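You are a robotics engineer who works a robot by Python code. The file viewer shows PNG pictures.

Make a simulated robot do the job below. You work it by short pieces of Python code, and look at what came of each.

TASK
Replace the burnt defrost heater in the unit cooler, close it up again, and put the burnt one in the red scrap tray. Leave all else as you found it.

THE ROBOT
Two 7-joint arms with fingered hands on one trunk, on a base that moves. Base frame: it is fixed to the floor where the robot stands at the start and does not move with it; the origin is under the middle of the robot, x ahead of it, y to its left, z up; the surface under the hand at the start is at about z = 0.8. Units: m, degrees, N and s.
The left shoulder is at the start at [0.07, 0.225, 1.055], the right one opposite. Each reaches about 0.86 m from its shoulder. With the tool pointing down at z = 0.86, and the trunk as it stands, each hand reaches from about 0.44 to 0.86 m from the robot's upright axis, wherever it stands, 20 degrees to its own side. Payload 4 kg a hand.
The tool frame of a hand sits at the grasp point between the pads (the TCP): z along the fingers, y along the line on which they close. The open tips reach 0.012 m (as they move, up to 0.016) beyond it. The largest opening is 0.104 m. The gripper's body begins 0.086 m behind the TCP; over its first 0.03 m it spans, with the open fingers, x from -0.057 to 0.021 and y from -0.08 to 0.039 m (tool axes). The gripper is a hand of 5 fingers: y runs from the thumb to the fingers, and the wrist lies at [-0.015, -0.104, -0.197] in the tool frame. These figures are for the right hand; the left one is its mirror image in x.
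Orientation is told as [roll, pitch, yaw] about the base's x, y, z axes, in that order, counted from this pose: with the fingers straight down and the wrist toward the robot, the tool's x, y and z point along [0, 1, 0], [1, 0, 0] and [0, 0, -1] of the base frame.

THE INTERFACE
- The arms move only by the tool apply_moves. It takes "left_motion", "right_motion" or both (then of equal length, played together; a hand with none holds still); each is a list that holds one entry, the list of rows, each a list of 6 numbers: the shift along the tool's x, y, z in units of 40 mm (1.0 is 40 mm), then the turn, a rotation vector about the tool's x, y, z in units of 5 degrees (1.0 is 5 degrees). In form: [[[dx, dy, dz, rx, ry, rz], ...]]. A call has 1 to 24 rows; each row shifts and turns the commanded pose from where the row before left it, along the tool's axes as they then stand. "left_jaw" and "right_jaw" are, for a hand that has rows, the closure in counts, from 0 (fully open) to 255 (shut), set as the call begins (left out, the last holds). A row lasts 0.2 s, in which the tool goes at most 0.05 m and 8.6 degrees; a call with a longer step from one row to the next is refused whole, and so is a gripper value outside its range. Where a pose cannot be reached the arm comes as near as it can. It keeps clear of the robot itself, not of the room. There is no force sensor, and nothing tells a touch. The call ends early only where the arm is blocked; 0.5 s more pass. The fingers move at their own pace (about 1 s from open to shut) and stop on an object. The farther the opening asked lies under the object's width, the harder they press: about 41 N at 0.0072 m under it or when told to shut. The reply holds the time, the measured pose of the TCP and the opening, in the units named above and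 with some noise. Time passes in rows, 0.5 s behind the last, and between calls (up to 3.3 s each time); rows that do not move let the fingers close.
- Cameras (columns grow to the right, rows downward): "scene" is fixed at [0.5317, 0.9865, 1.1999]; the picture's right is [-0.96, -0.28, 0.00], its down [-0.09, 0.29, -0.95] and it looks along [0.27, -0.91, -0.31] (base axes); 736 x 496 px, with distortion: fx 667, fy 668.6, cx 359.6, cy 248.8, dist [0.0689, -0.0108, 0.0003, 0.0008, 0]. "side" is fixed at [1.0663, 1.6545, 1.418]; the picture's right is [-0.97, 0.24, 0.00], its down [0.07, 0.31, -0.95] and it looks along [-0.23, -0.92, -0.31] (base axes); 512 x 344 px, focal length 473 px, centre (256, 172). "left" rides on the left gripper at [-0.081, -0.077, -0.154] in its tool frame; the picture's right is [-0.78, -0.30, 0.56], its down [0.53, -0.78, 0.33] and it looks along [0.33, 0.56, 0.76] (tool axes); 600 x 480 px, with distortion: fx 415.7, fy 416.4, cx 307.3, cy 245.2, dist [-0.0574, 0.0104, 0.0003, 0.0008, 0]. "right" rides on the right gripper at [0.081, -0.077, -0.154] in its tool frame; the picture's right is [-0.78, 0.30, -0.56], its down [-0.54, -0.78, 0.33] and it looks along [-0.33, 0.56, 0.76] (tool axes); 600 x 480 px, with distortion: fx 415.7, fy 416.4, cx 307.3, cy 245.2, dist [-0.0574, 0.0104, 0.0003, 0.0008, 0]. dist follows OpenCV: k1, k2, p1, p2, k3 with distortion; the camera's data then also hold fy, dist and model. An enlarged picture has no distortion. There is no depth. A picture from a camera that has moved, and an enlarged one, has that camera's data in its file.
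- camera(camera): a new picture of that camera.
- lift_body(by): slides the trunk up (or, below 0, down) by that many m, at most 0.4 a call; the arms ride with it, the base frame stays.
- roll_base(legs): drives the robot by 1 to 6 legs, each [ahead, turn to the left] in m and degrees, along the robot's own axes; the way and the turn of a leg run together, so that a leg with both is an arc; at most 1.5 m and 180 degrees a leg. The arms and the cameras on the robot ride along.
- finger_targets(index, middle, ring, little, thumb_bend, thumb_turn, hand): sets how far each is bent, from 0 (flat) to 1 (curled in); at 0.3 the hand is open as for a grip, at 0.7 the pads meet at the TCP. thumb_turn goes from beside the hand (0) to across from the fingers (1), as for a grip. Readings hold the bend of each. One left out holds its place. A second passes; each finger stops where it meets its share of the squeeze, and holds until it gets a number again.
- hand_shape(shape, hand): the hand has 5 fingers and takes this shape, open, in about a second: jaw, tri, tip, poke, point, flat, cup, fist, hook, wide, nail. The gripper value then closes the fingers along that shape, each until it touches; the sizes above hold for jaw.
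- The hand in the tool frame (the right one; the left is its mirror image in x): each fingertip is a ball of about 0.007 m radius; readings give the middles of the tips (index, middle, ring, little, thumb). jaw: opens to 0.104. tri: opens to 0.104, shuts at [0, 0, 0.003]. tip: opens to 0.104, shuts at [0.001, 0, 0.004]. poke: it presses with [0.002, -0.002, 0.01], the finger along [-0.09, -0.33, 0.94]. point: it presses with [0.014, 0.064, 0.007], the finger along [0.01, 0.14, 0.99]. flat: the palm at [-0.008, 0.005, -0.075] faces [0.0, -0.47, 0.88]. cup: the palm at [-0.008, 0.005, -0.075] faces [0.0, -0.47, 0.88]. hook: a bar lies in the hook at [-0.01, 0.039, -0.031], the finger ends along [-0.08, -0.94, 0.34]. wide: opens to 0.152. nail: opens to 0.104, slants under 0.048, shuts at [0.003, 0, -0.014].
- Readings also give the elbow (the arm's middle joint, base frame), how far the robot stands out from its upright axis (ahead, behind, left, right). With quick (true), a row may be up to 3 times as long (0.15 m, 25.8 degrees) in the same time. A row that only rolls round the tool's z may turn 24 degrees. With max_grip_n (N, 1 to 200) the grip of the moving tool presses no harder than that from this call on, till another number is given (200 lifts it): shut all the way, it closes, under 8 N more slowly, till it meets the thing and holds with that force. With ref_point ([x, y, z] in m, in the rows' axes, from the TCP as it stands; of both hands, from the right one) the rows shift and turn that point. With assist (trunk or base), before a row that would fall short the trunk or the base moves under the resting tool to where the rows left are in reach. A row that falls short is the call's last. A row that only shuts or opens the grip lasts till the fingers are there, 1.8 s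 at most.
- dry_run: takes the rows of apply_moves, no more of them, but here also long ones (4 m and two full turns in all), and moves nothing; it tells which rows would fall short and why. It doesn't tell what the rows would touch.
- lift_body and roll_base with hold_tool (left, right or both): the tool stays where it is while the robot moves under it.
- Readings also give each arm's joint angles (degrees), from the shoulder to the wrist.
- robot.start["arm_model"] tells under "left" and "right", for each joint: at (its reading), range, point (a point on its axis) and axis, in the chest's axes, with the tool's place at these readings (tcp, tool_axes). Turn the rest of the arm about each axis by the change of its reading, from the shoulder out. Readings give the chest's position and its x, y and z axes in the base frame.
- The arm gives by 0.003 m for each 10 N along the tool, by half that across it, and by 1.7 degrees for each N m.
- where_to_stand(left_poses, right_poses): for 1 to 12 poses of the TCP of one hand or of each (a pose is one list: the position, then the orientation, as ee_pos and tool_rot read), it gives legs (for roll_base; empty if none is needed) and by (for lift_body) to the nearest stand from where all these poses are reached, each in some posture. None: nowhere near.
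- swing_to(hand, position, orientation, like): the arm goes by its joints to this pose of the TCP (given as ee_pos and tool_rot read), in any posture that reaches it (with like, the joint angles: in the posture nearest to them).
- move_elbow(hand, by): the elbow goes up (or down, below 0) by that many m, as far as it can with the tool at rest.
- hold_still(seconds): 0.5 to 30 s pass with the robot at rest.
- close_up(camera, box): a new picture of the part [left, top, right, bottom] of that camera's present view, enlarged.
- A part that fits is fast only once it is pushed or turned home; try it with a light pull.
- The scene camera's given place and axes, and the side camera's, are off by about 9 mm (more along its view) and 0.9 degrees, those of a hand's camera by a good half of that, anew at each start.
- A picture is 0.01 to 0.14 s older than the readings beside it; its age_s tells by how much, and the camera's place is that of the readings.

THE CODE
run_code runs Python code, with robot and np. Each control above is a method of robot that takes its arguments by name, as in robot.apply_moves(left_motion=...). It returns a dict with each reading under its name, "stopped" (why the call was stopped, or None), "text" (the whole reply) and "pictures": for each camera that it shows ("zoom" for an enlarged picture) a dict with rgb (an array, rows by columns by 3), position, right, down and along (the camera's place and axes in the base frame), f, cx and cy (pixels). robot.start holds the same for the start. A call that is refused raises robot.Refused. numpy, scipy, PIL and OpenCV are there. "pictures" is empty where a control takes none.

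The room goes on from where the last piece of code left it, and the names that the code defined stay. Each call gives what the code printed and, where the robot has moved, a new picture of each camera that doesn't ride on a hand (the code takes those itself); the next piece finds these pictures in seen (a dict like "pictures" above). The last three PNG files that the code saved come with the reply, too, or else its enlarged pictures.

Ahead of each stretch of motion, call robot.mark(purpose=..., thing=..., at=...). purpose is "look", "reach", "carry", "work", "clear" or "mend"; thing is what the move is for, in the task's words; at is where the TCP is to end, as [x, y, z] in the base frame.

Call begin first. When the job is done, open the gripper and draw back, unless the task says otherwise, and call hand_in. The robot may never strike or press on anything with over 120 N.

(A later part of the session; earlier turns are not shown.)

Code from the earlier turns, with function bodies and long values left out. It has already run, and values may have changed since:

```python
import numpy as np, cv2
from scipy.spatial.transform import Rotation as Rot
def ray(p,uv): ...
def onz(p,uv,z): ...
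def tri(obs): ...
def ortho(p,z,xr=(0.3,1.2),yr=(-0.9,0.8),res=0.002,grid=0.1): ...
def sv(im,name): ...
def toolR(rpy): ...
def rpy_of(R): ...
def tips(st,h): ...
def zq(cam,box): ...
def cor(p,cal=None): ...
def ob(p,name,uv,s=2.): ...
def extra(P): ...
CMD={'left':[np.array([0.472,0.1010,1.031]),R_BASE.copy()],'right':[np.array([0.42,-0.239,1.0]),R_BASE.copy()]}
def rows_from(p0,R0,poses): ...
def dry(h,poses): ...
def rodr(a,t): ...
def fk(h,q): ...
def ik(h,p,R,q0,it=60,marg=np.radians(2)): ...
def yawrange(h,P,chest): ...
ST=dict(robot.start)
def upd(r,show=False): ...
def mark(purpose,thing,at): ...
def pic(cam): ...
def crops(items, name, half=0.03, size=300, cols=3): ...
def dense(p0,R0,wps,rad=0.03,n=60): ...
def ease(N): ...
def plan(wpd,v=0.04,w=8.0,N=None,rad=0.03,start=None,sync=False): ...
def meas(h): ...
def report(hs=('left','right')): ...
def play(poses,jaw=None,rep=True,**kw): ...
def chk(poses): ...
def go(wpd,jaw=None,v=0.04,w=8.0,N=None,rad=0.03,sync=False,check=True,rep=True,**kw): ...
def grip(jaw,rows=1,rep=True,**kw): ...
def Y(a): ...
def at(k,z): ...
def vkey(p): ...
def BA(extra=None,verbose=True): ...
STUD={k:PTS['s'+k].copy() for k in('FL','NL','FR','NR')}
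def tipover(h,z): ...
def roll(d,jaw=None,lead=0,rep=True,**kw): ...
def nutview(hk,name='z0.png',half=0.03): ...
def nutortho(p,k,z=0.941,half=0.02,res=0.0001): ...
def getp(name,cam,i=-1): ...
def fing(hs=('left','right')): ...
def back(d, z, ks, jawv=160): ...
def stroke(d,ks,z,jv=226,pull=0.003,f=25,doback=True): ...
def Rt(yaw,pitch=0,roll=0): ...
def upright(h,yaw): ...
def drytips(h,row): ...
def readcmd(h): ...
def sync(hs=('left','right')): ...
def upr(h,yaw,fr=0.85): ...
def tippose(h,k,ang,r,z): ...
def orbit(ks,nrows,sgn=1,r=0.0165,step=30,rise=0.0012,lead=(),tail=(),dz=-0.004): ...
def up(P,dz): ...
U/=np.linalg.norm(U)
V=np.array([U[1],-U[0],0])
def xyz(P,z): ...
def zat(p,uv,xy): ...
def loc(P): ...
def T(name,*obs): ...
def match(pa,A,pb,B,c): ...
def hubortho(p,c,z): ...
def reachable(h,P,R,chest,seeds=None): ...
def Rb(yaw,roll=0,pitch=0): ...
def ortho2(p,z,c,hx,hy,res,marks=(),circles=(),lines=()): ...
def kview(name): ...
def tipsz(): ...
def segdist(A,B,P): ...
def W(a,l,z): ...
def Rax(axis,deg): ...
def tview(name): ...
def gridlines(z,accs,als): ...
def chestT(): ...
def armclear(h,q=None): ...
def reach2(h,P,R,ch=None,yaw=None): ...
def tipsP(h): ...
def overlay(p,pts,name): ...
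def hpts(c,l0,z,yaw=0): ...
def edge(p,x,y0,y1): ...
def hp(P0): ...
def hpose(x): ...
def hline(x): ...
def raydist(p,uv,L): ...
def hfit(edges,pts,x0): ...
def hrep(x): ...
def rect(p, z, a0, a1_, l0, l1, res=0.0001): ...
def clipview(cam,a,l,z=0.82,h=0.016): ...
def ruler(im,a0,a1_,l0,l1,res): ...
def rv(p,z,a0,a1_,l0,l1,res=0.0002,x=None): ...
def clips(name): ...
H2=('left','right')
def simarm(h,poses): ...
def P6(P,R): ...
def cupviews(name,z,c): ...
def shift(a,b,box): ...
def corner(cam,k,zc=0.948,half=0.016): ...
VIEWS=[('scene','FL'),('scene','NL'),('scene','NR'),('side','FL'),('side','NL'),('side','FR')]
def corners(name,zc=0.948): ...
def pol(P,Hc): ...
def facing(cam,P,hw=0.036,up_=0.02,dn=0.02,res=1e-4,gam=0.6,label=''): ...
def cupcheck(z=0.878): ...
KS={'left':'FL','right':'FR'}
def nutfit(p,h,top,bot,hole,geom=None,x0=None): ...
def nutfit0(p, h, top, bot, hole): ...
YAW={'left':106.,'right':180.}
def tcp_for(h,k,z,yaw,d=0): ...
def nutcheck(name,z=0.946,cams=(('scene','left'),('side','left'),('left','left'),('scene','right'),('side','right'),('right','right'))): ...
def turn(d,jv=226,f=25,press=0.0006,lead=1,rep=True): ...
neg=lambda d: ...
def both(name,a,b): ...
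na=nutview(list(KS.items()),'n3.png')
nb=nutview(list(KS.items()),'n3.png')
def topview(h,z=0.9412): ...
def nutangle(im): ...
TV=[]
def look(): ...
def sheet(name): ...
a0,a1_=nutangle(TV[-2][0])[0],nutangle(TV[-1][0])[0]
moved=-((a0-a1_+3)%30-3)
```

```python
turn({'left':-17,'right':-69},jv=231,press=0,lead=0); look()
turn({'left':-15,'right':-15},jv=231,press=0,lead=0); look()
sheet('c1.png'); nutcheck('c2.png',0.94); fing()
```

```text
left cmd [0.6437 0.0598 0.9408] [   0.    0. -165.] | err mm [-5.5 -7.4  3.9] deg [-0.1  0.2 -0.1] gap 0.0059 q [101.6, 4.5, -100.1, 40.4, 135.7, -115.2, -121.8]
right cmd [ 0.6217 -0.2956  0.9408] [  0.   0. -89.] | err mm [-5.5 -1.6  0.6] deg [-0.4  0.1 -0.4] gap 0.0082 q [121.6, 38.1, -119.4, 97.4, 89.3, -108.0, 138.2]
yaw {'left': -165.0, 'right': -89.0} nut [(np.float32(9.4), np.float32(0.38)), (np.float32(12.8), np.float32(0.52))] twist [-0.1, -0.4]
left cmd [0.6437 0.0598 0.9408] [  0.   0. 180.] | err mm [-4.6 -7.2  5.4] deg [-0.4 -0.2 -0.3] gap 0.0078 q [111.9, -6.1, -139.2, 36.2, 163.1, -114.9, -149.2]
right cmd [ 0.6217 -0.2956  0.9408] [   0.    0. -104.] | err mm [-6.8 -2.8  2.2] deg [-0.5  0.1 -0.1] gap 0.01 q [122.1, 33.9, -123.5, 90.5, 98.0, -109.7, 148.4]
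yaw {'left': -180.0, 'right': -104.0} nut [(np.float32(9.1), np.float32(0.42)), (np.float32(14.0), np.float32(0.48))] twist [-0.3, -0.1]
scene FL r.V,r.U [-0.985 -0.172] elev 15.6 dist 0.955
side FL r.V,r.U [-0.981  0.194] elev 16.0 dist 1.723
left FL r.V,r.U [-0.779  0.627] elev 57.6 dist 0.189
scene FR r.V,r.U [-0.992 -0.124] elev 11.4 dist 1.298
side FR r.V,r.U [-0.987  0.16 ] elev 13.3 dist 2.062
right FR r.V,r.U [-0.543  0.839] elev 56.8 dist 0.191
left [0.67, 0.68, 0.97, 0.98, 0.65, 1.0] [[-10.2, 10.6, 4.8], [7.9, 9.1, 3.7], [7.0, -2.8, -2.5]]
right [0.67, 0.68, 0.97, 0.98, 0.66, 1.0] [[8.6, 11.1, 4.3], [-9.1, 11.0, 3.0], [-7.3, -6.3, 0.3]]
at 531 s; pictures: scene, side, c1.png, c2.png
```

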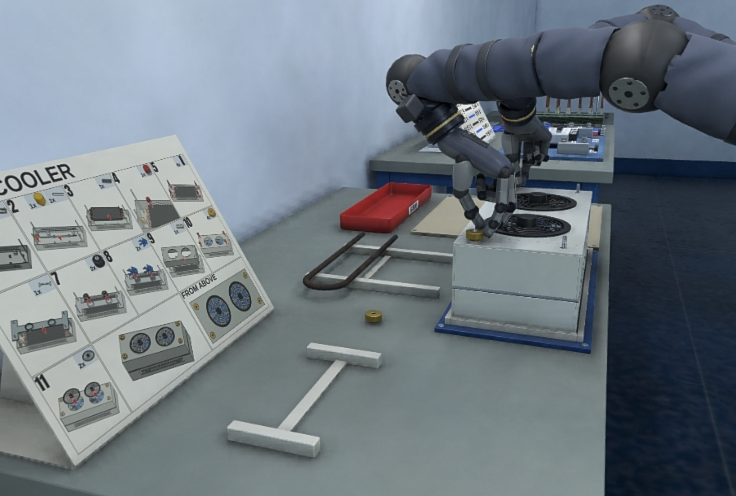

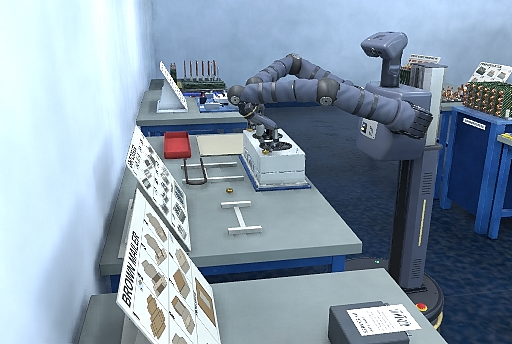

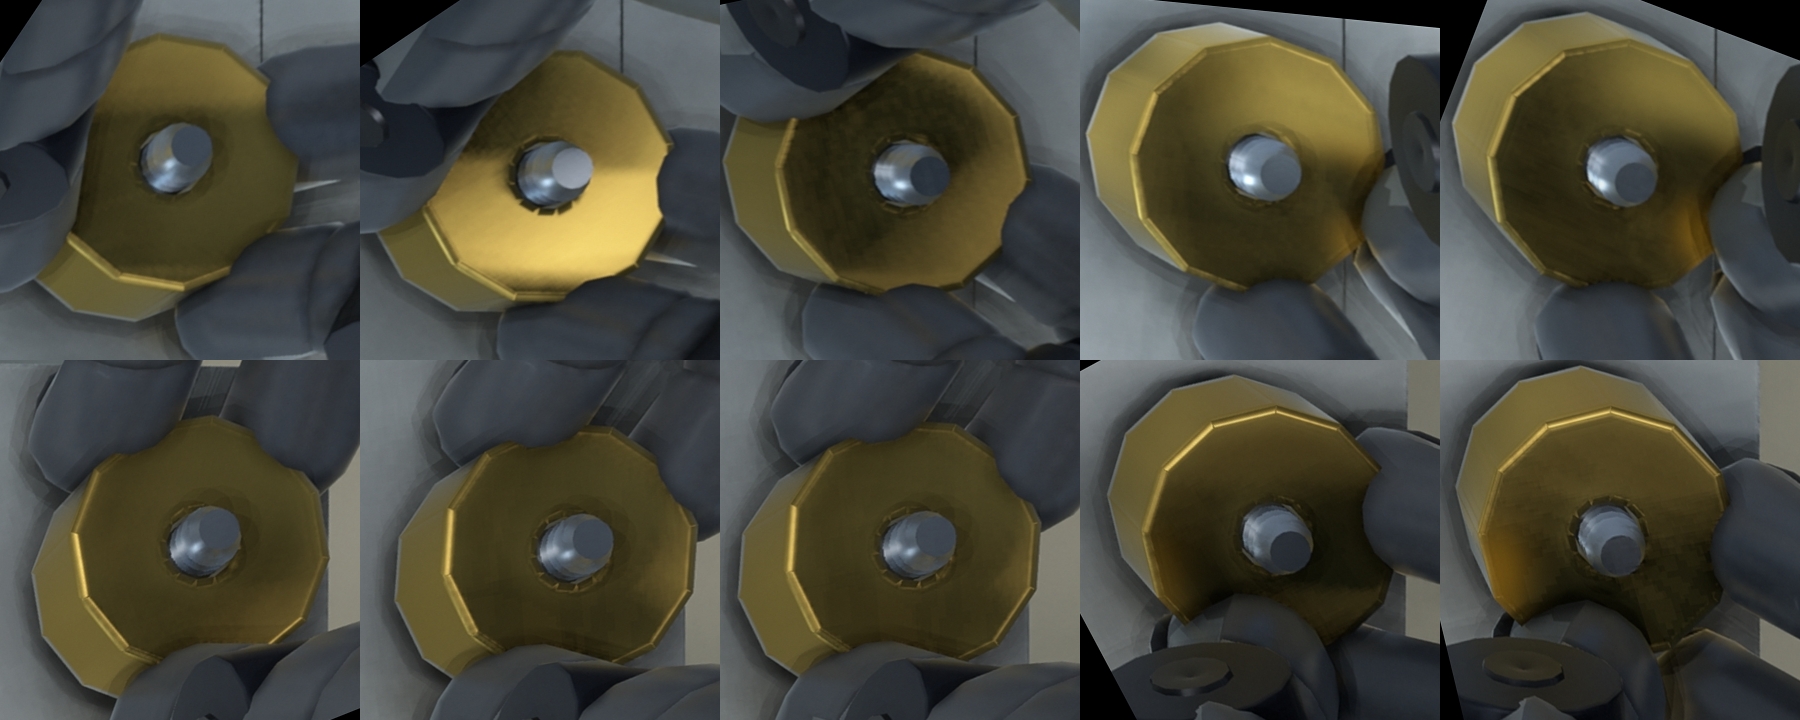

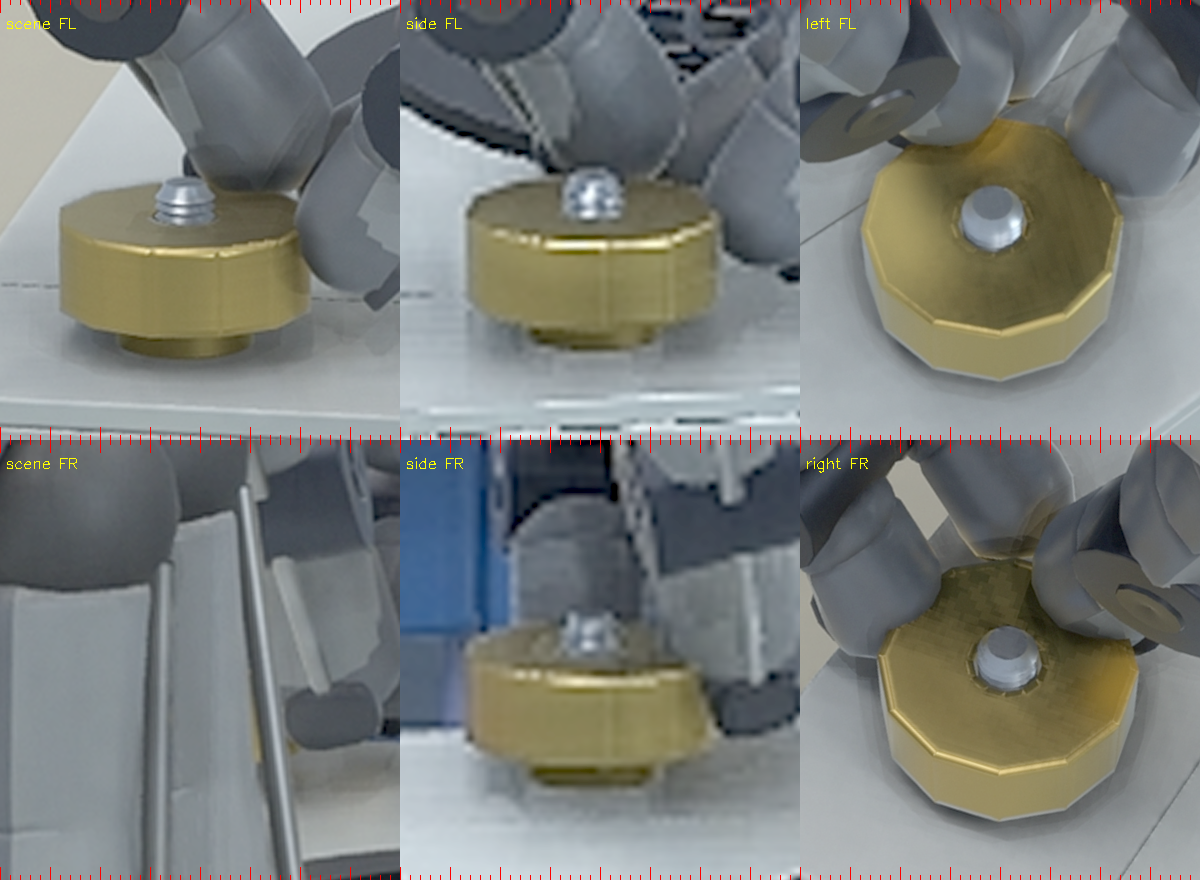

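```python
import inspect
mark('clear','far cover nuts',at('FR',0.99))
poses={h:[tuple(CMD[h])]*3+[(at(KS[h],z),CMD[h][1]) for z in (0.950,0.965,0.98,0.99)] for h in H2}
print(play(poses,{'left':150,'right':150}))
zz=corners('c.png')
```

```text
left cmd [0.6437 0.0598 0.99  ] [  0.   0. 180.] | err mm [ -1.3  -1.4 -39.1] deg [ 0.  -0.1  0.1] gap 0.0424 q [112.7, -5.5, -138.7, 36.5, 162.5, -115.4, -148.6]
right cmd [ 0.6217 -0.2956  0.99  ] [   0.    0. -104.] | err mm [ -1.4   0.2 -27.6] deg [-0.1 -0.1  0. ] gap 0.0435 q [123.9, 33.6, -122.3, 89.2, 98.7, -111.6, 146.8]
False
at 533 s; pictures: scene, side, c.png
```

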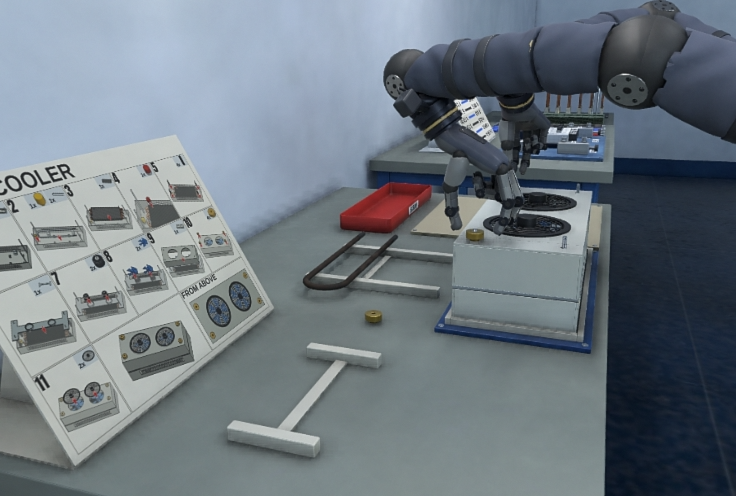

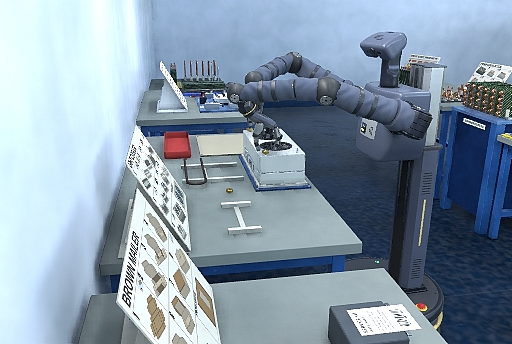

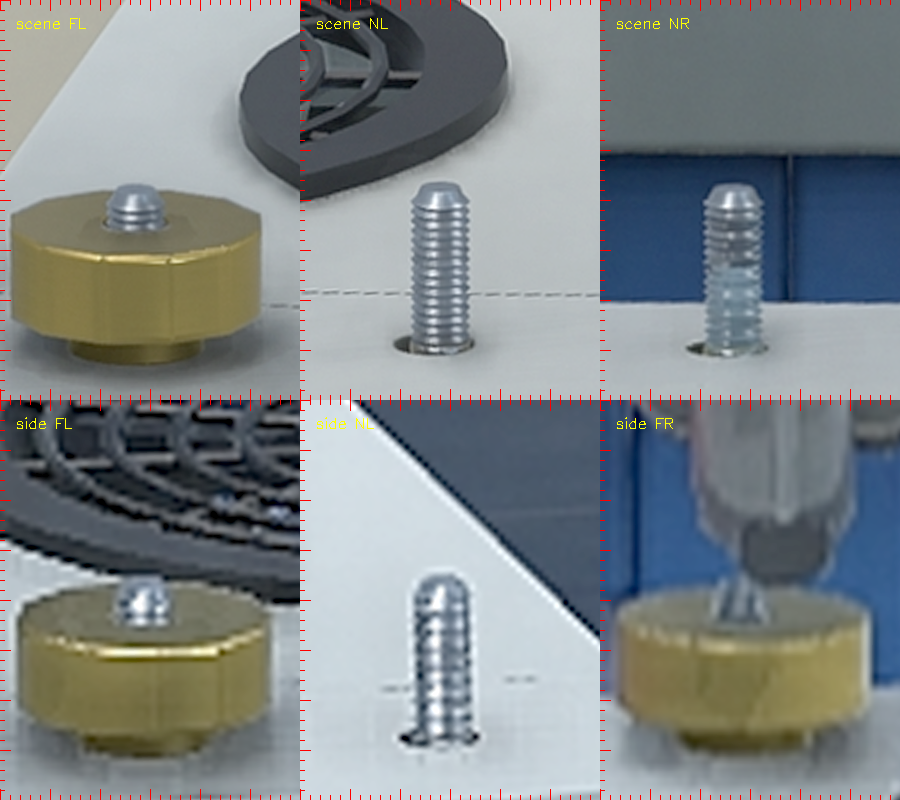

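```python
print(ST['text']); print(meas('left'),meas('right')); print(armclear('left'),armclear('right'))
print(robot.start['arm_model']['left'])
```

```text
t: 533.2
left_ee_pos: [0.6424, 0.0584, 0.9509]
left_tool_rot: [0.0, 0.1, -179.9]
left_finger_gap: 0.0424
left_shape: tri
left_bend: [0.53, 0.54, 0.95, 0.96, 0.54, 1.0]
left_fingertips: [[-0.0089, 0.0274, 0.0035], [0.0079, 0.0274, 0.0038], [0.025, -0.0063, -0.0558], [0.0364, -0.0084, -0.0615], [0.0003, -0.0304, 0.0027]]
left_joint angles: [112.7, -5.5, -138.7, 36.5, 162.5, -115.4, -148.6]
left_elbow: [0.4666, 0.1817, 1.169]
left hand out of reach, approached as far as the arm can: row 5 (row 5: joint 5, 6 at its end (1 is at the shoulder); short by 0.014 m and 0.0 degrees)
right_ee_pos: [0.6203, -0.2954, 0.9624]
right_tool_rot: [0.1, -0.1, -104.0]
right_finger_gap: 0.0435
right_shape: tri
right_bend: [0.53, 0.54, 0.95, 0.96, 0.53, 1.0]
right_fingertips: [[0.0086, 0.0281, 0.0036], [-0.0092, 0.0279, 0.0038], [-0.0246, -0.0067, -0.0562], [-0.0357, -0.0085, -0.0616], [0.0, -0.0305, 0.0037]]
right_joint angles: [123.9, 33.6, -122.3, 89.2, 98.7, -111.6, 146.8]
right_elbow: [0.4009, -0.3931, 1.2082]
left joints allow a turn about the tool's z of: [0.0, -130.0]
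right joints allow a turn about the tool's z of: [40.0, -290.0]
trunk travel left (down, up): [-0.551, 0.389]
robot x, y, heading: [0.0879, -0.0013, -0.0]
stands out: [0.72, 0.27, 0.308, 0.474]
chest position: [0.0901, 0.0006, 1.0577]
chest axes: [[1.0, -0.0006, -0.0005], [0.0006, 1.0, 0.0], [0.0005, 0.0, 1.0]]
(array([0.6424, 0.0584, 0.9509]), array([[ 0.0017, -1.    ,  0.0017],
       [-1.    , -0.0017,  0.    ],
       [ 0.    , -0.0017, -1.    ]])) (array([ 0.6203, -0.2954,  0.9624]), array([[ 0.9703, -0.2419,  0.0013],
       [-0.2419, -0.9703, -0.0021],
       [ 0.0017,  0.0017, -1.    ]]))
('elbow', array([0.4678, 0.1806, 1.17  ]), 'wrist', array([0.7464, 0.0449, 1.1495]), {'FL': np.float64(0.214), 'NL': np.float64(0.232), 'FR': np.float64(0.417), 'NR': np.float64(0.458)}) ('elbow', array([ 0.4016, -0.393 ,  1.2074]), 'wrist', array([ 0.631 , -0.1886,  1.162 ]), {'FL': np.float64(0.331), 'NL': np.float64(0.353), 'FR': np.float64(0.239), 'NR': np.float64(0.24)})
{'at': [90.11, 31.05, -55.1, 118.64, 66.99, -115.17, 72.65], 'range': [[-66.0, 170.0], [-23.0, 147.0], [-147.0, 147.0], [2.0, 144.0], [-164.0, 164.0], [-115.0, 115.0], [-172.0, 172.0]], 'point': [[0.0698, 0.1551, 0.0001], [0.0698, 0.2251, 0.0001], [0.1546, 0.2761, 0.0002], [0.361, 0.3812, 0.0121], [0.3761, 0.2979, 0.0674], [0.3676, 0.1158, 0.1733], [0.4007, 0.1158, 0.1294]], 'axis': [[0.0, -1.0, 0.0001], [-0.002, 0.0001, 1.0], [-0.8567, -0.5158, -0.0017], [0.2968, -0.4902, -0.8195], [0.0403, 0.8638, -0.5021], [-0.7621, -0.2984, -0.5746], [-0.602, 0.0, 0.7985]], 'slides': [False, False, False, False, False, False, False], 'tcp': [0.472, 0.1008, -0.024], 'tool_axes': [[-0.0001, 1.0, 0.0], [1.0, 0.0001, 0.0002], [0.0002, 0.0, -1.0]]}
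at 533 s; pictures: none, as the robot has not moved
```

```python
CMD['left'][0]=at('FL',0.951); CMD['right'][0]=at('FR',0.9625)
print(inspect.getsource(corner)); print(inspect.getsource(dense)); print(VIEWS)
A=[];b=[]
for (cam,k),old,new,zp in zip(VIEWS,[156,158,150.5,157,155,155],[135,140.5,133,143,143,140],zz):
    c=cor(zp); n=STUD[k]-c['position']; n/=np.linalg.norm(n); r=np.cross(n,[0,0,1.]); r/=np.linalg.norm(r); print(cam,k,np.round([r@V,r@U],3),(new-old)*0.1)
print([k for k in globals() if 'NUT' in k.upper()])
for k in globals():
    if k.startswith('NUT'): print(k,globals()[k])
sv(np.hstack([pic('left')['rgb'],pic('right')['rgb']]).astype(np.uint8),'h.png')
```

```text
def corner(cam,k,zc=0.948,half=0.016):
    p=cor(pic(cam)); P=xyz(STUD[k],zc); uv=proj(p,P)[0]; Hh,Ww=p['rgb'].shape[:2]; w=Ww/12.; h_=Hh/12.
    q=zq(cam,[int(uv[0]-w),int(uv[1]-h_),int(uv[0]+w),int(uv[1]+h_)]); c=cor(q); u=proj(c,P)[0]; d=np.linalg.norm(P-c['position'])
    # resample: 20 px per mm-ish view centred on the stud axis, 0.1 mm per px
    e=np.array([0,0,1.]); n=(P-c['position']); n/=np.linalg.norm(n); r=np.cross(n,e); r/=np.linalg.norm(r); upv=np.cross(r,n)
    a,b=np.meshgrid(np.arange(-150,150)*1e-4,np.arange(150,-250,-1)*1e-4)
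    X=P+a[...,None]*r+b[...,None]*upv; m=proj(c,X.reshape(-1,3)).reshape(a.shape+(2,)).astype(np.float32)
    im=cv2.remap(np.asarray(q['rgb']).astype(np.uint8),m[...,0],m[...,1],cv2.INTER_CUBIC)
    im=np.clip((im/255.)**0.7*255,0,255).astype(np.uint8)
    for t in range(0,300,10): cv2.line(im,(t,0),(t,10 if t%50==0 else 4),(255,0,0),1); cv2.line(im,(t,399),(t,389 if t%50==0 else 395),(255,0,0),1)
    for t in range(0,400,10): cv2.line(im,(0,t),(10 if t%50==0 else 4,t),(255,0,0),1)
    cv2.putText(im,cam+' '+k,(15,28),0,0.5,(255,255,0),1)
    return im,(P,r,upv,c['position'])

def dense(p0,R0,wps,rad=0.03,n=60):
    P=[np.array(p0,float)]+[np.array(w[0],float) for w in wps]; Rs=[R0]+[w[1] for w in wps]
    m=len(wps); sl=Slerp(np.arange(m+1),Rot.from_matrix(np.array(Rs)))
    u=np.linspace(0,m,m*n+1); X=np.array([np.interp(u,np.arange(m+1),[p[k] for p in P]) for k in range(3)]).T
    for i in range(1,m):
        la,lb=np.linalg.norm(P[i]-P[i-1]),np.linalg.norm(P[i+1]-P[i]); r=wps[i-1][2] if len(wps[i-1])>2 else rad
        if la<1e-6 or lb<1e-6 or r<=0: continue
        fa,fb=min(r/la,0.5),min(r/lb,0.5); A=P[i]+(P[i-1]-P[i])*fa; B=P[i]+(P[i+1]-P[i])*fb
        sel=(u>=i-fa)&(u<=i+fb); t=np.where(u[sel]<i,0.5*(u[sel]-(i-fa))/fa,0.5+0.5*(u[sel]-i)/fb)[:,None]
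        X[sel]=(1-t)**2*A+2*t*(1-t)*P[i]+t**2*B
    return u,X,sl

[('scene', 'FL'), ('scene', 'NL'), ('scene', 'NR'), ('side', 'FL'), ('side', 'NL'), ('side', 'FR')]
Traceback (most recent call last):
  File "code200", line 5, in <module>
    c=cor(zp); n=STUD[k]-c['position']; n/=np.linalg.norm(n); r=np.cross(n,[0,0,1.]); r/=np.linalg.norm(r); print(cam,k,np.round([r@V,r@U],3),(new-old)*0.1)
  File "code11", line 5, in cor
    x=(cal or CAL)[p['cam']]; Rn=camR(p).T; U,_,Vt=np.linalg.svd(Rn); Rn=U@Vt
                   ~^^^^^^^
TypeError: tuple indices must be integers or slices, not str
at 533 s; pictures: none, as the robot has not moved
```

```python
A=[];b=[]
for (cam,k),old,new,zp in zip(VIEWS,[156,158,150.5,157,155,155],[135,140.5,133,143,143,140],zz):
    r=zp[1]; print(cam,k,np.round([r@V,r@U],3),round((new-old)*0.1,2))
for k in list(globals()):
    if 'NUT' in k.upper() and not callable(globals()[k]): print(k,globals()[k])
sv(np.hstack([pic('left')['rgb'],pic('right')['rgb']]).astype(np.uint8),'h.png')
```

```text
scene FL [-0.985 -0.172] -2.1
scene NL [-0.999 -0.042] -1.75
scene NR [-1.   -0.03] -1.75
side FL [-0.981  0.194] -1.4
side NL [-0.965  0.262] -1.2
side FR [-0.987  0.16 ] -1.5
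at 533 s; pictures: h.png
```

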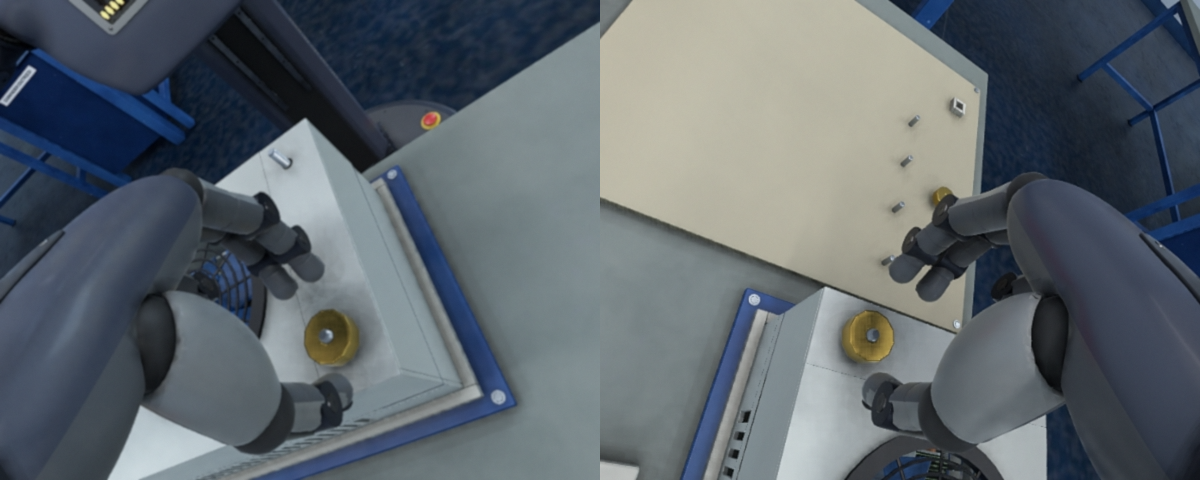

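```python
STUD0={k:v.copy() for k,v in STUD.items()}
for k in STUD: STUD[k]=STUD0[k]+0.0017*V+0.0017*U
print(STUD)
z=zq('right',[262,95,392,285]); sv(np.asarray(z['rgb']).astype(np.uint8),'a.png'); print(z['rgb'].shape)
p=cor(pic('right'))
for uv in [(342,195),(314,120),(306,160),(297,207),(287,261)]: print(uv,onz(p,uv,0.8187 if uv[0]==342 else 0.815))
zs=crops([('scene',np.array([0.7858,0.0886,0.8127])),('side',np.array([0.7858,0.0886,0.8127]))],'n')
```

```text
{'FL': array([0.6455, 0.0613, 0.9439]), 'NL': array([0.5261, 0.0698, 0.944 ]), 'FR': array([ 0.6235, -0.2941,  0.9438]), 'NR': array([ 0.5033, -0.2872,  0.9439])}
(479, 600, 3)
(342, 195) [[ 0.4973 -0.5004  0.8187]]
(314, 120) [[ 0.5406 -0.5863  0.815 ]]
(306, 160) [[ 0.5449 -0.5257  0.815 ]]
(297, 207) [[ 0.5488 -0.4643  0.815 ]]
(287, 261) [[ 0.5524 -0.4035  0.815 ]]
scene pred [372.6 251.6] mm/px 0.247
side pred [260.2 174.8] mm/px 0.609
at 533 s; pictures: a.png, n0.png, n1.png
```

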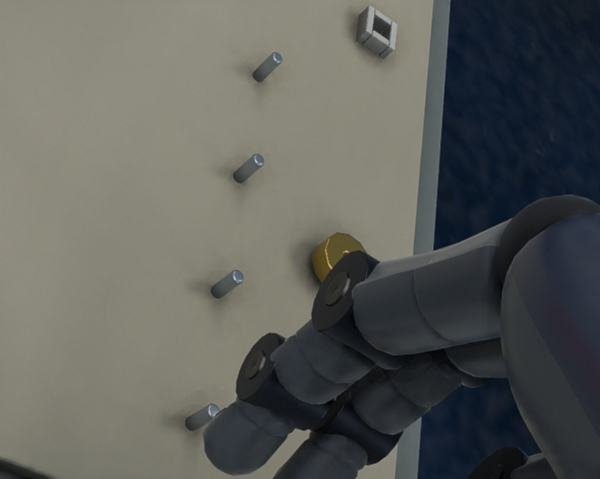

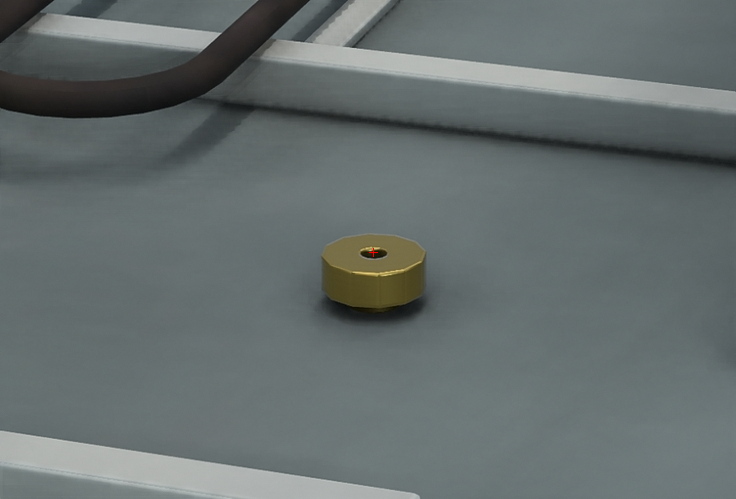

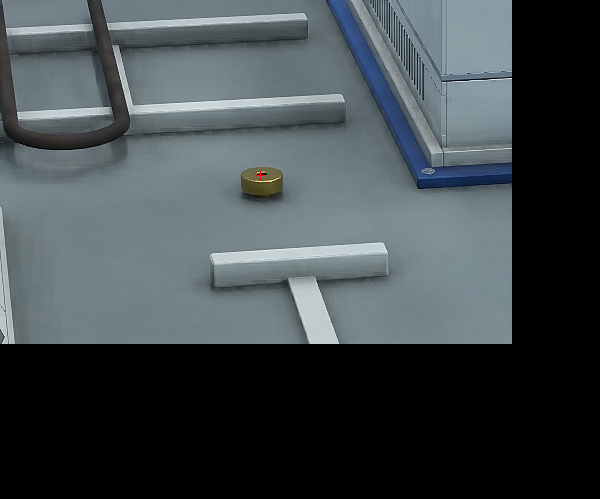

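```python
print(onz(cor(z),(338,256),0.8187))
NP={'left':np.array([0.7858,0.0886,0.800]),'right':np.array([0.495,-0.500,0.806])}
PY={'left':-65,'right':65}
def pickp(h,dz): return NP[h]+[0,0,dz]-0.0008*Y(PY[h])[:,1]
CMD['left'][0]=xyz(STUD0['FL'],0.951); CMD['right'][0]=xyz(STUD0['FR'],0.9625)
wp={'left':[(xyz(STUD0['FL'],0.985),Y(-145),0.012),(np.array([0.775,0.086,0.965]),Y(-85),0.05),(pickp('left',0.059),Y(-65))],
    'right':[(xyz(STUD0['FR'],0.995),Y(-75),0.015),(np.array([0.51,-0.475,0.975]),Y(40),0.05),(pickp('right',0.059),Y(65))]}
poses=plan(wp,v=0.04,w=8.0); print(len(poses['left']),chk(poses))
for h in H2: print(h,simarm(h,poses[h]+[(pickp(h,0.0131),Y(PY[h]))]))
for p,R in poses['left'][:8]: print(p,np.round(rpy_of(R),1))
```

```text
[[ 0.4967 -0.4993  0.8187]]
23 True
left ([(np.float64(6.4), np.float64(0.217)), (np.float64(4.7), np.float64(0.221)), (np.float64(2.0), np.float64(0.225)), (np.float64(0.0), np.float64(0.231)), (np.float64(0.0), np.float64(0.237)), (np.float64(0.0), np.float64(0.244)), (np.float64(0.1), np.float64(0.249)), (np.float64(0.0), np.float64(0.254)), (np.float64(0.0), np.float64(0.256)), (np.float64(0.0), np.float64(0.257)), (np.float64(0.0), np.float64(0.259)), (np.float64(0.0), np.float64(0.26)), (np.float64(0.0), np.float64(0.261)), (np.float64(0.0), np.float64(0.262)), (np.float64(0.0), np.float64(0.263)), (np.float64(0.0), np.float64(0.263)), (np.float64(0.0), np.float64(0.263)), (np.float64(0.0), np.float64(0.262)), (np.float64(0.0), np.float64(0.254)), (np.float64(0.0), np.float64(0.24)), (np.float64(0.0), np.float64(0.222)), (np.float64(0.0), np.float64(0.207)), (np.float64(0.1), np.float64(0.201)), (np.float64(0.0), np.float64(0.179))], ('elbow', array([0.4793, 0.2963, 1.1067]), 'wrist', array([0.7549, 0.1902, 1.0104]), {'FL':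 np.float64(0.179), 'NL': np.float64(0.226), 'FR': np.float64(0.506), 'NR': np.float64(0.542)}))
right ([(np.float64(0.1), np.float64(0.239)), (np.float64(0.0), np.float64(0.244)), (np.float64(0.0), np.float64(0.249)), (np.float64(0.0), np.float64(0.253)), (np.float64(0.0), np.float64(0.254)), (np.float64(0.0), np.float64(0.251)), (np.float64(0.0), np.float64(0.246)), (np.float64(0.0), np.float64(0.243)), (np.float64(0.0), np.float64(0.242)), (np.float64(0.0), np.float64(0.244)), (np.float64(0.0), np.float64(0.249)), (np.float64(0.0), np.float64(0.257)), (np.float64(0.0), np.float64(0.268)), (np.float64(0.0), np.float64(0.281)), (np.float64(0.0), np.float64(0.295)), (np.float64(0.0), np.float64(0.31)), (np.float64(0.0), np.float64(0.323)), (np.float64(0.0), np.float64(0.334)), (np.float64(0.0), np.float64(0.342)), (np.float64(0.0), np.float64(0.346)), (np.float64(0.0), np.float64(0.342)), (np.float64(0.0), np.float64(0.339)), (np.float64(0.0), np.float64(0.338)), (np.float64(0.1), np.float64(0.325))], ('elbow', array([ 0.1578, -0.5542,  1.0353]), 'wrist', array([ 0.4641, -0.6018,  1.0164]), {'FL': np.float64(0.575), 'NL': np.float64(0.483), 'FR': np.float64(0.354), 'NR': np.float64(0.325)}))
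[0.6437 0.0598 0.9527] [   0.     0.  -178.2]
[0.6437 0.0598 0.9571] [   0.     0.  -173.8]
[0.6437 0.0598 0.9623] [   0.     0.  -168.3]
[0.6437 0.0598 0.9676] [   0.     0.  -162.9]
[0.6437 0.0598 0.9729] [   0.     0.  -157.4]
[0.6443 0.0599 0.9775] [   0.    0. -152.]
[0.646  0.0602 0.9808] [   0.     0.  -146.6]
[0.6524 0.0615 0.9834] [   0.     0.  -141.1]
at 533 s; pictures: scene, side
```

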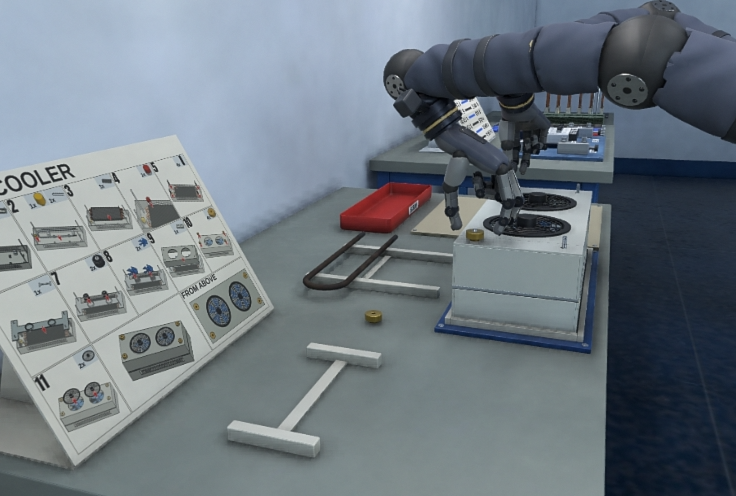

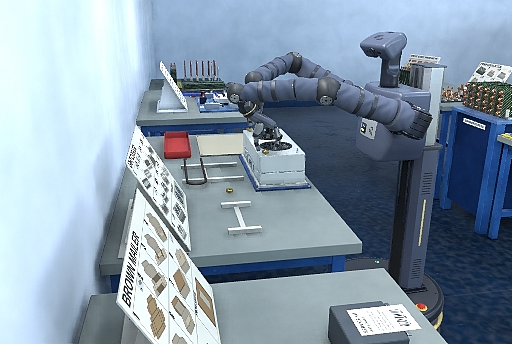

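```python
NP['right']=np.array([0.496,-0.4997,0.806])
wp={'left':[(xyz(STUD0['FL'],0.954),Y(-162),0.0),(xyz(STUD0['FL'],0.985),Y(-135),0.012),(np.array([0.775,0.086,0.965]),Y(-85),0.05),(pickp('left',0.059),Y(-65))],
    'right':[(xyz(STUD0['FR'],0.995),Y(-75),0.015),(np.array([0.51,-0.475,0.975]),Y(40),0.05),(pickp('right',0.059),Y(65))]}
mark('reach','near cover nuts',pickp('right',0.0131))
go(wp,{'left':150,'right':150},v=0.04,w=8.4)
zs=crops([('left',NP['left']+[0,0,0.0127]),('right',NP['right']+[0,0,0.0127])],'n')
```

```text
left cmd [0.7855 0.0893 0.859 ] [  0.   0. -65.] | err mm [ 0.  -0.5  0.6] deg [ 0.  -0.5 -0.1] gap 0.0423 q [98.5, 20.0, -109.4, 51.0, 132.6, -53.7, -46.8]
right cmd [ 0.4957 -0.5004  0.865 ] [ 0.  0. 65.] | err mm [-0.1  0.3  5. ] deg [-0.  -0.1  0. ] gap 0.0435 q [129.3, 94.8, -123.5, 89.4, 121.4, -82.4, -70.3]
left pred [299.9 239.6] mm/px 0.128
right pred [303.9 239.6] mm/px 0.127
at 539 s; pictures: scene, side, n0.png, n1.png
```

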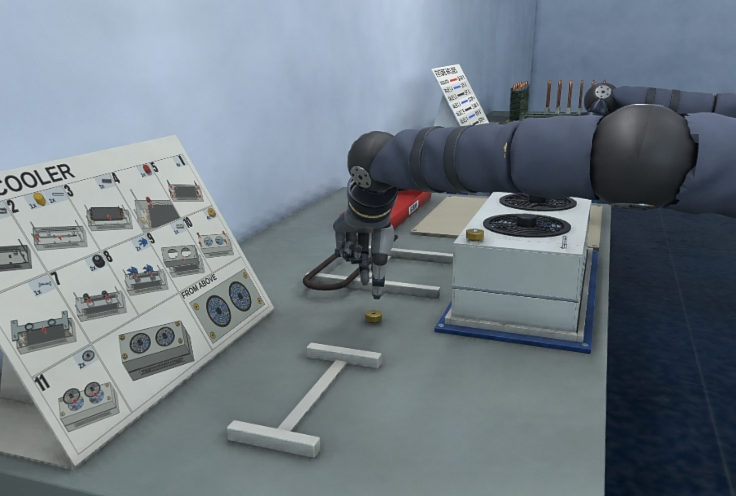

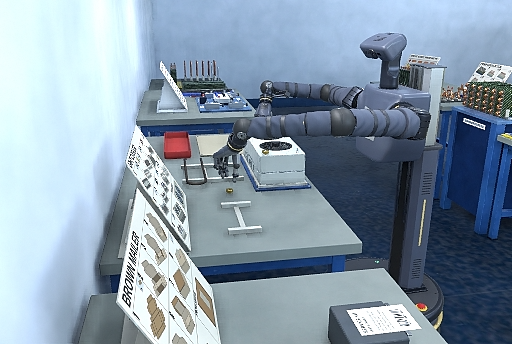

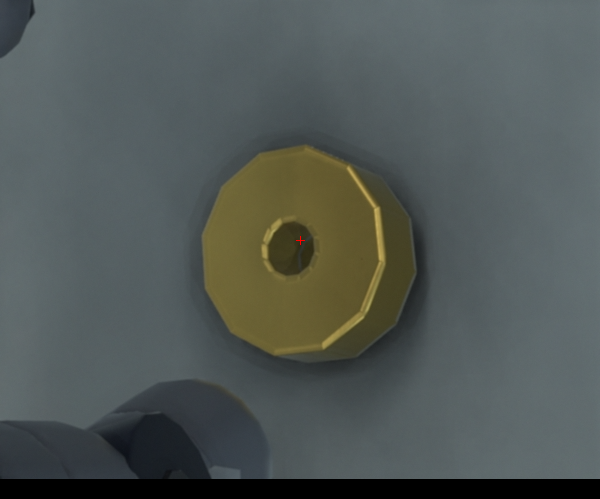

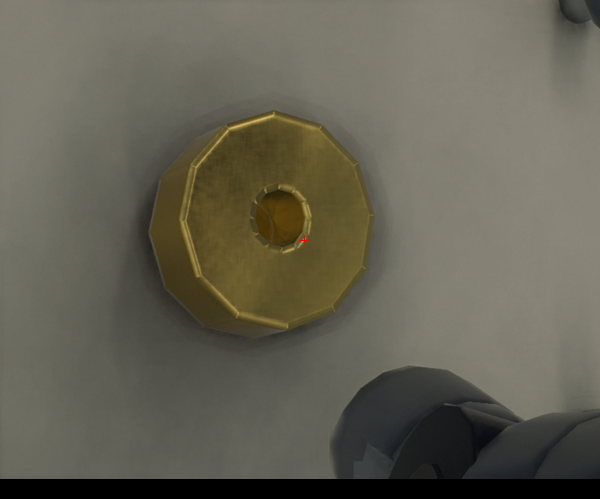

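```python
r=robot.camera(camera='right'); print(r['text'])
print(onz(cor(zs[0]),(290,248),0.8127),onz(cor(zs[1]),(281,218),0.8187))
print(zs[1]['position'],r['pictures']['right']['position'])
```

```text
taken
[[0.7872 0.0896 0.8127]] [[ 0.4929 -0.4972  0.8187]]
[ 0.3871 -0.5348  1.0243] [ 0.3871 -0.5348  1.0243]
at 539 s; pictures: none, as the robot has not moved
```

```python
print(ST['text'])
r=upd(robot.hold_still(seconds=0.5)); report(); print(ST['chest position'],ST['right_elbow'])
```

```text
t: 538.7
left_ee_pos: [0.7855, 0.0888, 0.8596]
left_tool_rot: [0.5, -0.2, -65.1]
left_finger_gap: 0.0423
left_shape: tri
left_bend: [0.53, 0.54, 0.95, 0.96, 0.54, 1.0]
left_fingertips: [[-0.0089, 0.0274, 0.0035], [0.0079, 0.0274, 0.0038], [0.025, -0.0063, -0.0558], [0.0364, -0.0084, -0.0615], [0.0003, -0.0304, 0.0027]]
left_joint angles: [98.5, 20.0, -109.4, 51.0, 132.6, -53.7, -46.8]
left_elbow: [0.4726, 0.3203, 1.0917]
right_ee_pos: [0.4956, -0.5001, 0.87]
right_tool_rot: [-0.1, 0.0, 65.0]
right_finger_gap: 0.0435
right_shape: tri
right_bend: [0.53, 0.54, 0.95, 0.96, 0.53, 1.0]
right_fingertips: [[0.0086, 0.0281, 0.0036], [-0.0092, 0.0279, 0.0038], [-0.0246, -0.0067, -0.0562], [-0.0357, -0.0085, -0.0616], [0.0, -0.0305, 0.0037]]
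right_joint angles: [129.3, 94.8, -123.5, 89.4, 121.4, -82.4, -70.3]
right_elbow: [0.1582, -0.552, 1.0338]
left joints allow a turn about the tool's z of: [20.0, -140.0]
right joints allow a turn about the tool's z of: [220.0, -120.0]
trunk travel left (down, up): [-0.551, 0.389]
robot x, y, heading: [0.0879, -0.0013, -0.0]
stands out: [0.762, 0.27, 0.396, 0.656]
chest position: [0.0894, 0.0014, 1.0529]
chest axes: [[1.0, -0.0005, -0.0002], [0.0005, 1.0, 0.0], [0.0002, 0.0, 1.0]]
left cmd [0.7855 0.0893 0.859 ] [  0.   0. -65.] | err mm [ 0.  -0.6  0.7] deg [ 0.  -0.5 -0.1] gap 0.0423 q [98.5, 20.0, -109.4, 51.0, 132.6, -53.7, -46.8]
right cmd [ 0.4957 -0.5004  0.865 ] [ 0.  0. 65.] | err mm [-0.4 -0.1  4.6] deg [-0.  -0.1  0. ] gap 0.0435 q [129.3, 94.8, -123.5, 89.4, 121.4, -82.4, -70.4]
[0.0893, 0.0013, 1.0529] [0.1582, -0.552, 1.0338]
at 539 s; pictures: scene, side
```

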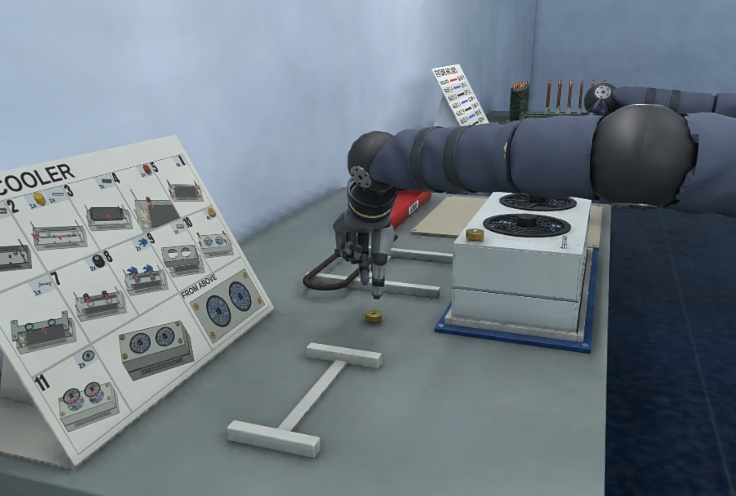

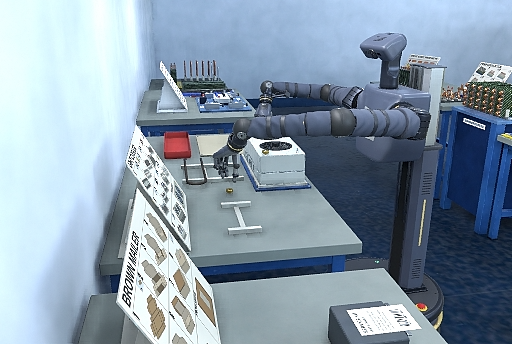

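```python
CMD['right'][0]=CMD['right'][0]+[-0.0002,0,0.0047]
CMD['left'][0]=CMD['left'][0]+[0,-0.0004,0.0005]
NP['left'][:2]=[0.7871,0.0896]; NP['right'][:2]=[0.4929,-0.4972]
mark('reach','near cover nuts',pickp('right',0.0131))
go({h:[(pickp(h,0.035),Y(PY[h]),0.01),(pickp(h,0.0131),Y(PY[h]))] for h in H2},{'left':155,'right':155},v=0.018)
zv=nutview([('left','NL'),('right','NR')],'z0.png')
```

```text
left cmd [0.7868 0.0903 0.8131] [  0.   0. -65.] | err mm [-1.9 -1.1  0.1] deg [ 0.  -0.5 -0.1] gap 0.0401 q [93.0, 19.7, -108.4, 50.0, 130.8, -50.4, -49.0]
right cmd [ 0.4926 -0.4979  0.8191] [ 0.  0. 65.] | err mm [-0.6  0.4  1.3] deg [ 0.  -0.1 -0. ] gap 0.0404 q [122.9, 95.1, -126.8, 89.8, 123.0, -74.3, -75.7]
at 541 s; pictures: scene, side, z0.png
```

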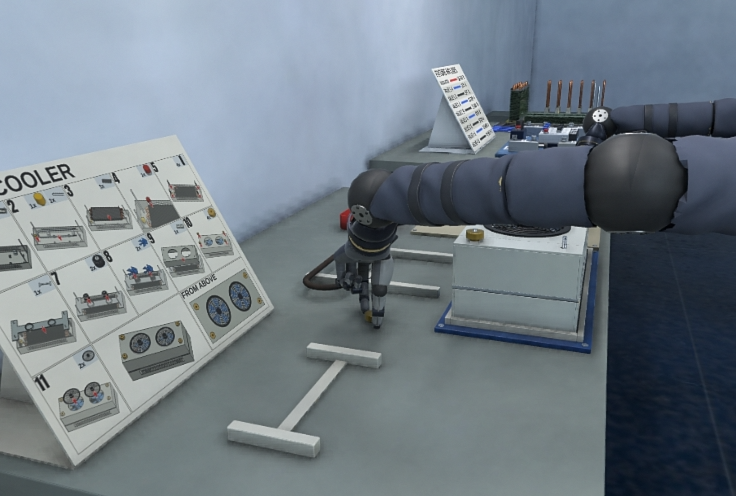

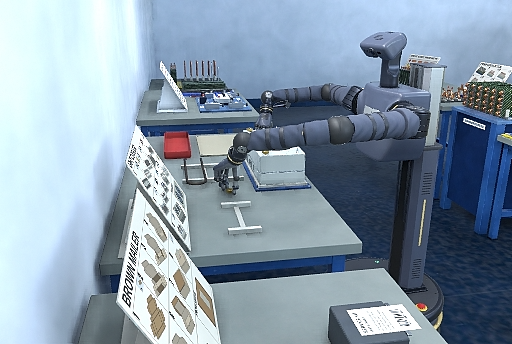

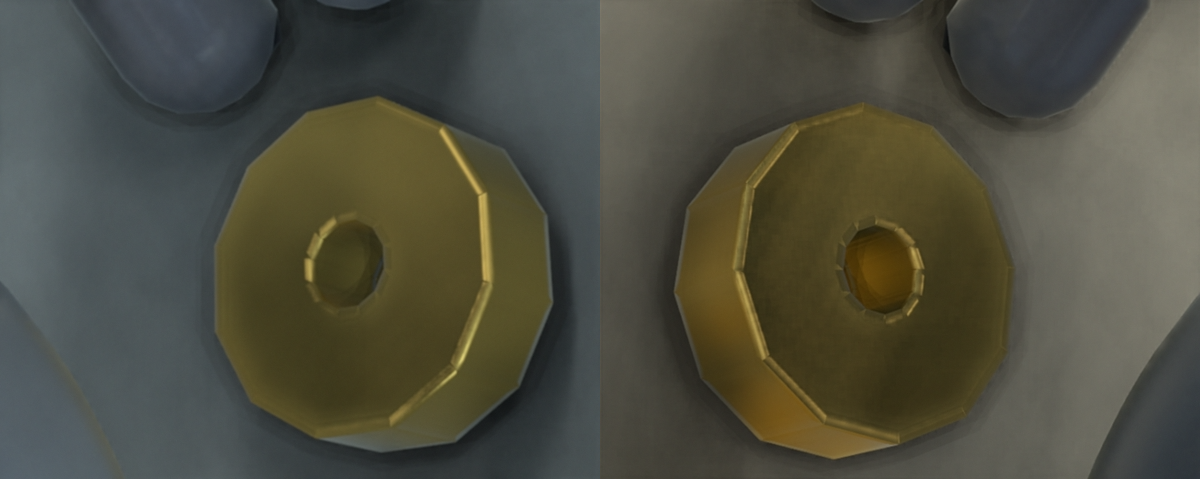

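```python
for h,z_,uv,zt in (('left',zv[0],(347,264),0.8127),('right',zv[1],(280,269),0.8187)):
    X=onz(cor(z_),uv,zt)[0]; p,R=meas(h); print(h,X,'tool',np.round(R.T@(X-p)*1000,1),'vs cmd',np.round(CMD[h][1].T@(X-CMD[h][0])*1000,1))
print(ST['chest position'],ST['left_elbow'],tipsz())
```

```text
left [0.7882 0.0887 0.8127] tool [2.8 1.9 0.5] vs cmd [0.6 2.1 0.4]
right [ 0.4935 -0.4981  0.8187] tool [-1.6  0.   1.7] vs cmd [-0.9  0.2  0.4]
left [[0.2045, 0.1879, 0.8099], [0.1851, 0.2418, 0.8101]] [[-8.7, 27.4, 3.3], [8.1, 26.8, 3.9], [0.0, -29.3, 3.0]]
right [[-0.0538, -0.3598, 0.8164], [-0.0672, -0.4133, 0.817]] [[7.8, 27.1, 4.0], [-9.2, 27.9, 3.8], [0.7, -27.6, 3.4]]
[0.0893, 0.0002, 1.0569] [0.4764, 0.3151, 1.0682] None
at 541 s; pictures: none, as the robot has not moved
```

```python
CMD['left'][0]=CMD['left'][0]+[-0.0015,-0.0008,0]
CMD['right'][0]=CMD['right'][0]+[-0.0004,0.0002,0.0010]
NP['left'][:2]=[0.7878,0.0890]; NP['right'][:2]=[0.4934,-0.4979]
poses={h:[(pickp(h,0.0131),Y(PY[h]))]*3 for h in H2}
print(play(poses,{'left':224,'right':224},max_grip_n=20))
zv=nutview([('left','NL'),('right','NR')],'z0.png'); tipsz()
```

```text
left cmd [0.7875 0.0897 0.8131] [  0.   0. -65.] | err mm [-0.2 -1.7  1.8] deg [ 0.  -0.5 -0.1] gap 0.0192 q [92.7, 19.3, -108.1, 48.9, 131.0, -50.9, -49.6]
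right cmd [ 0.4931 -0.4986  0.8191] [ 0.  0. 65.] | err mm [ 0.5  1.  -0.4] deg [ 0.  -0.1 -0. ] gap 0.0212 q [122.8, 94.9, -126.9, 89.5, 123.2, -74.2, -76.0]
True
left [[0.202, 0.1961, 0.8114], [0.1944, 0.2283, 0.8126]] [[-8.6, 16.9, 3.5], [9.0, 14.7, 3.0], [0.1, -15.0, 2.2]]
right [[-0.057, -0.3699, 0.8161], [-0.0606, -0.4031, 0.8158]] [[8.5, 15.9, 2.6], [-7.5, 15.8, 3.8], [-0.2, -16.3, 2.9]]
at 542 s; pictures: scene, side, z0.png
```

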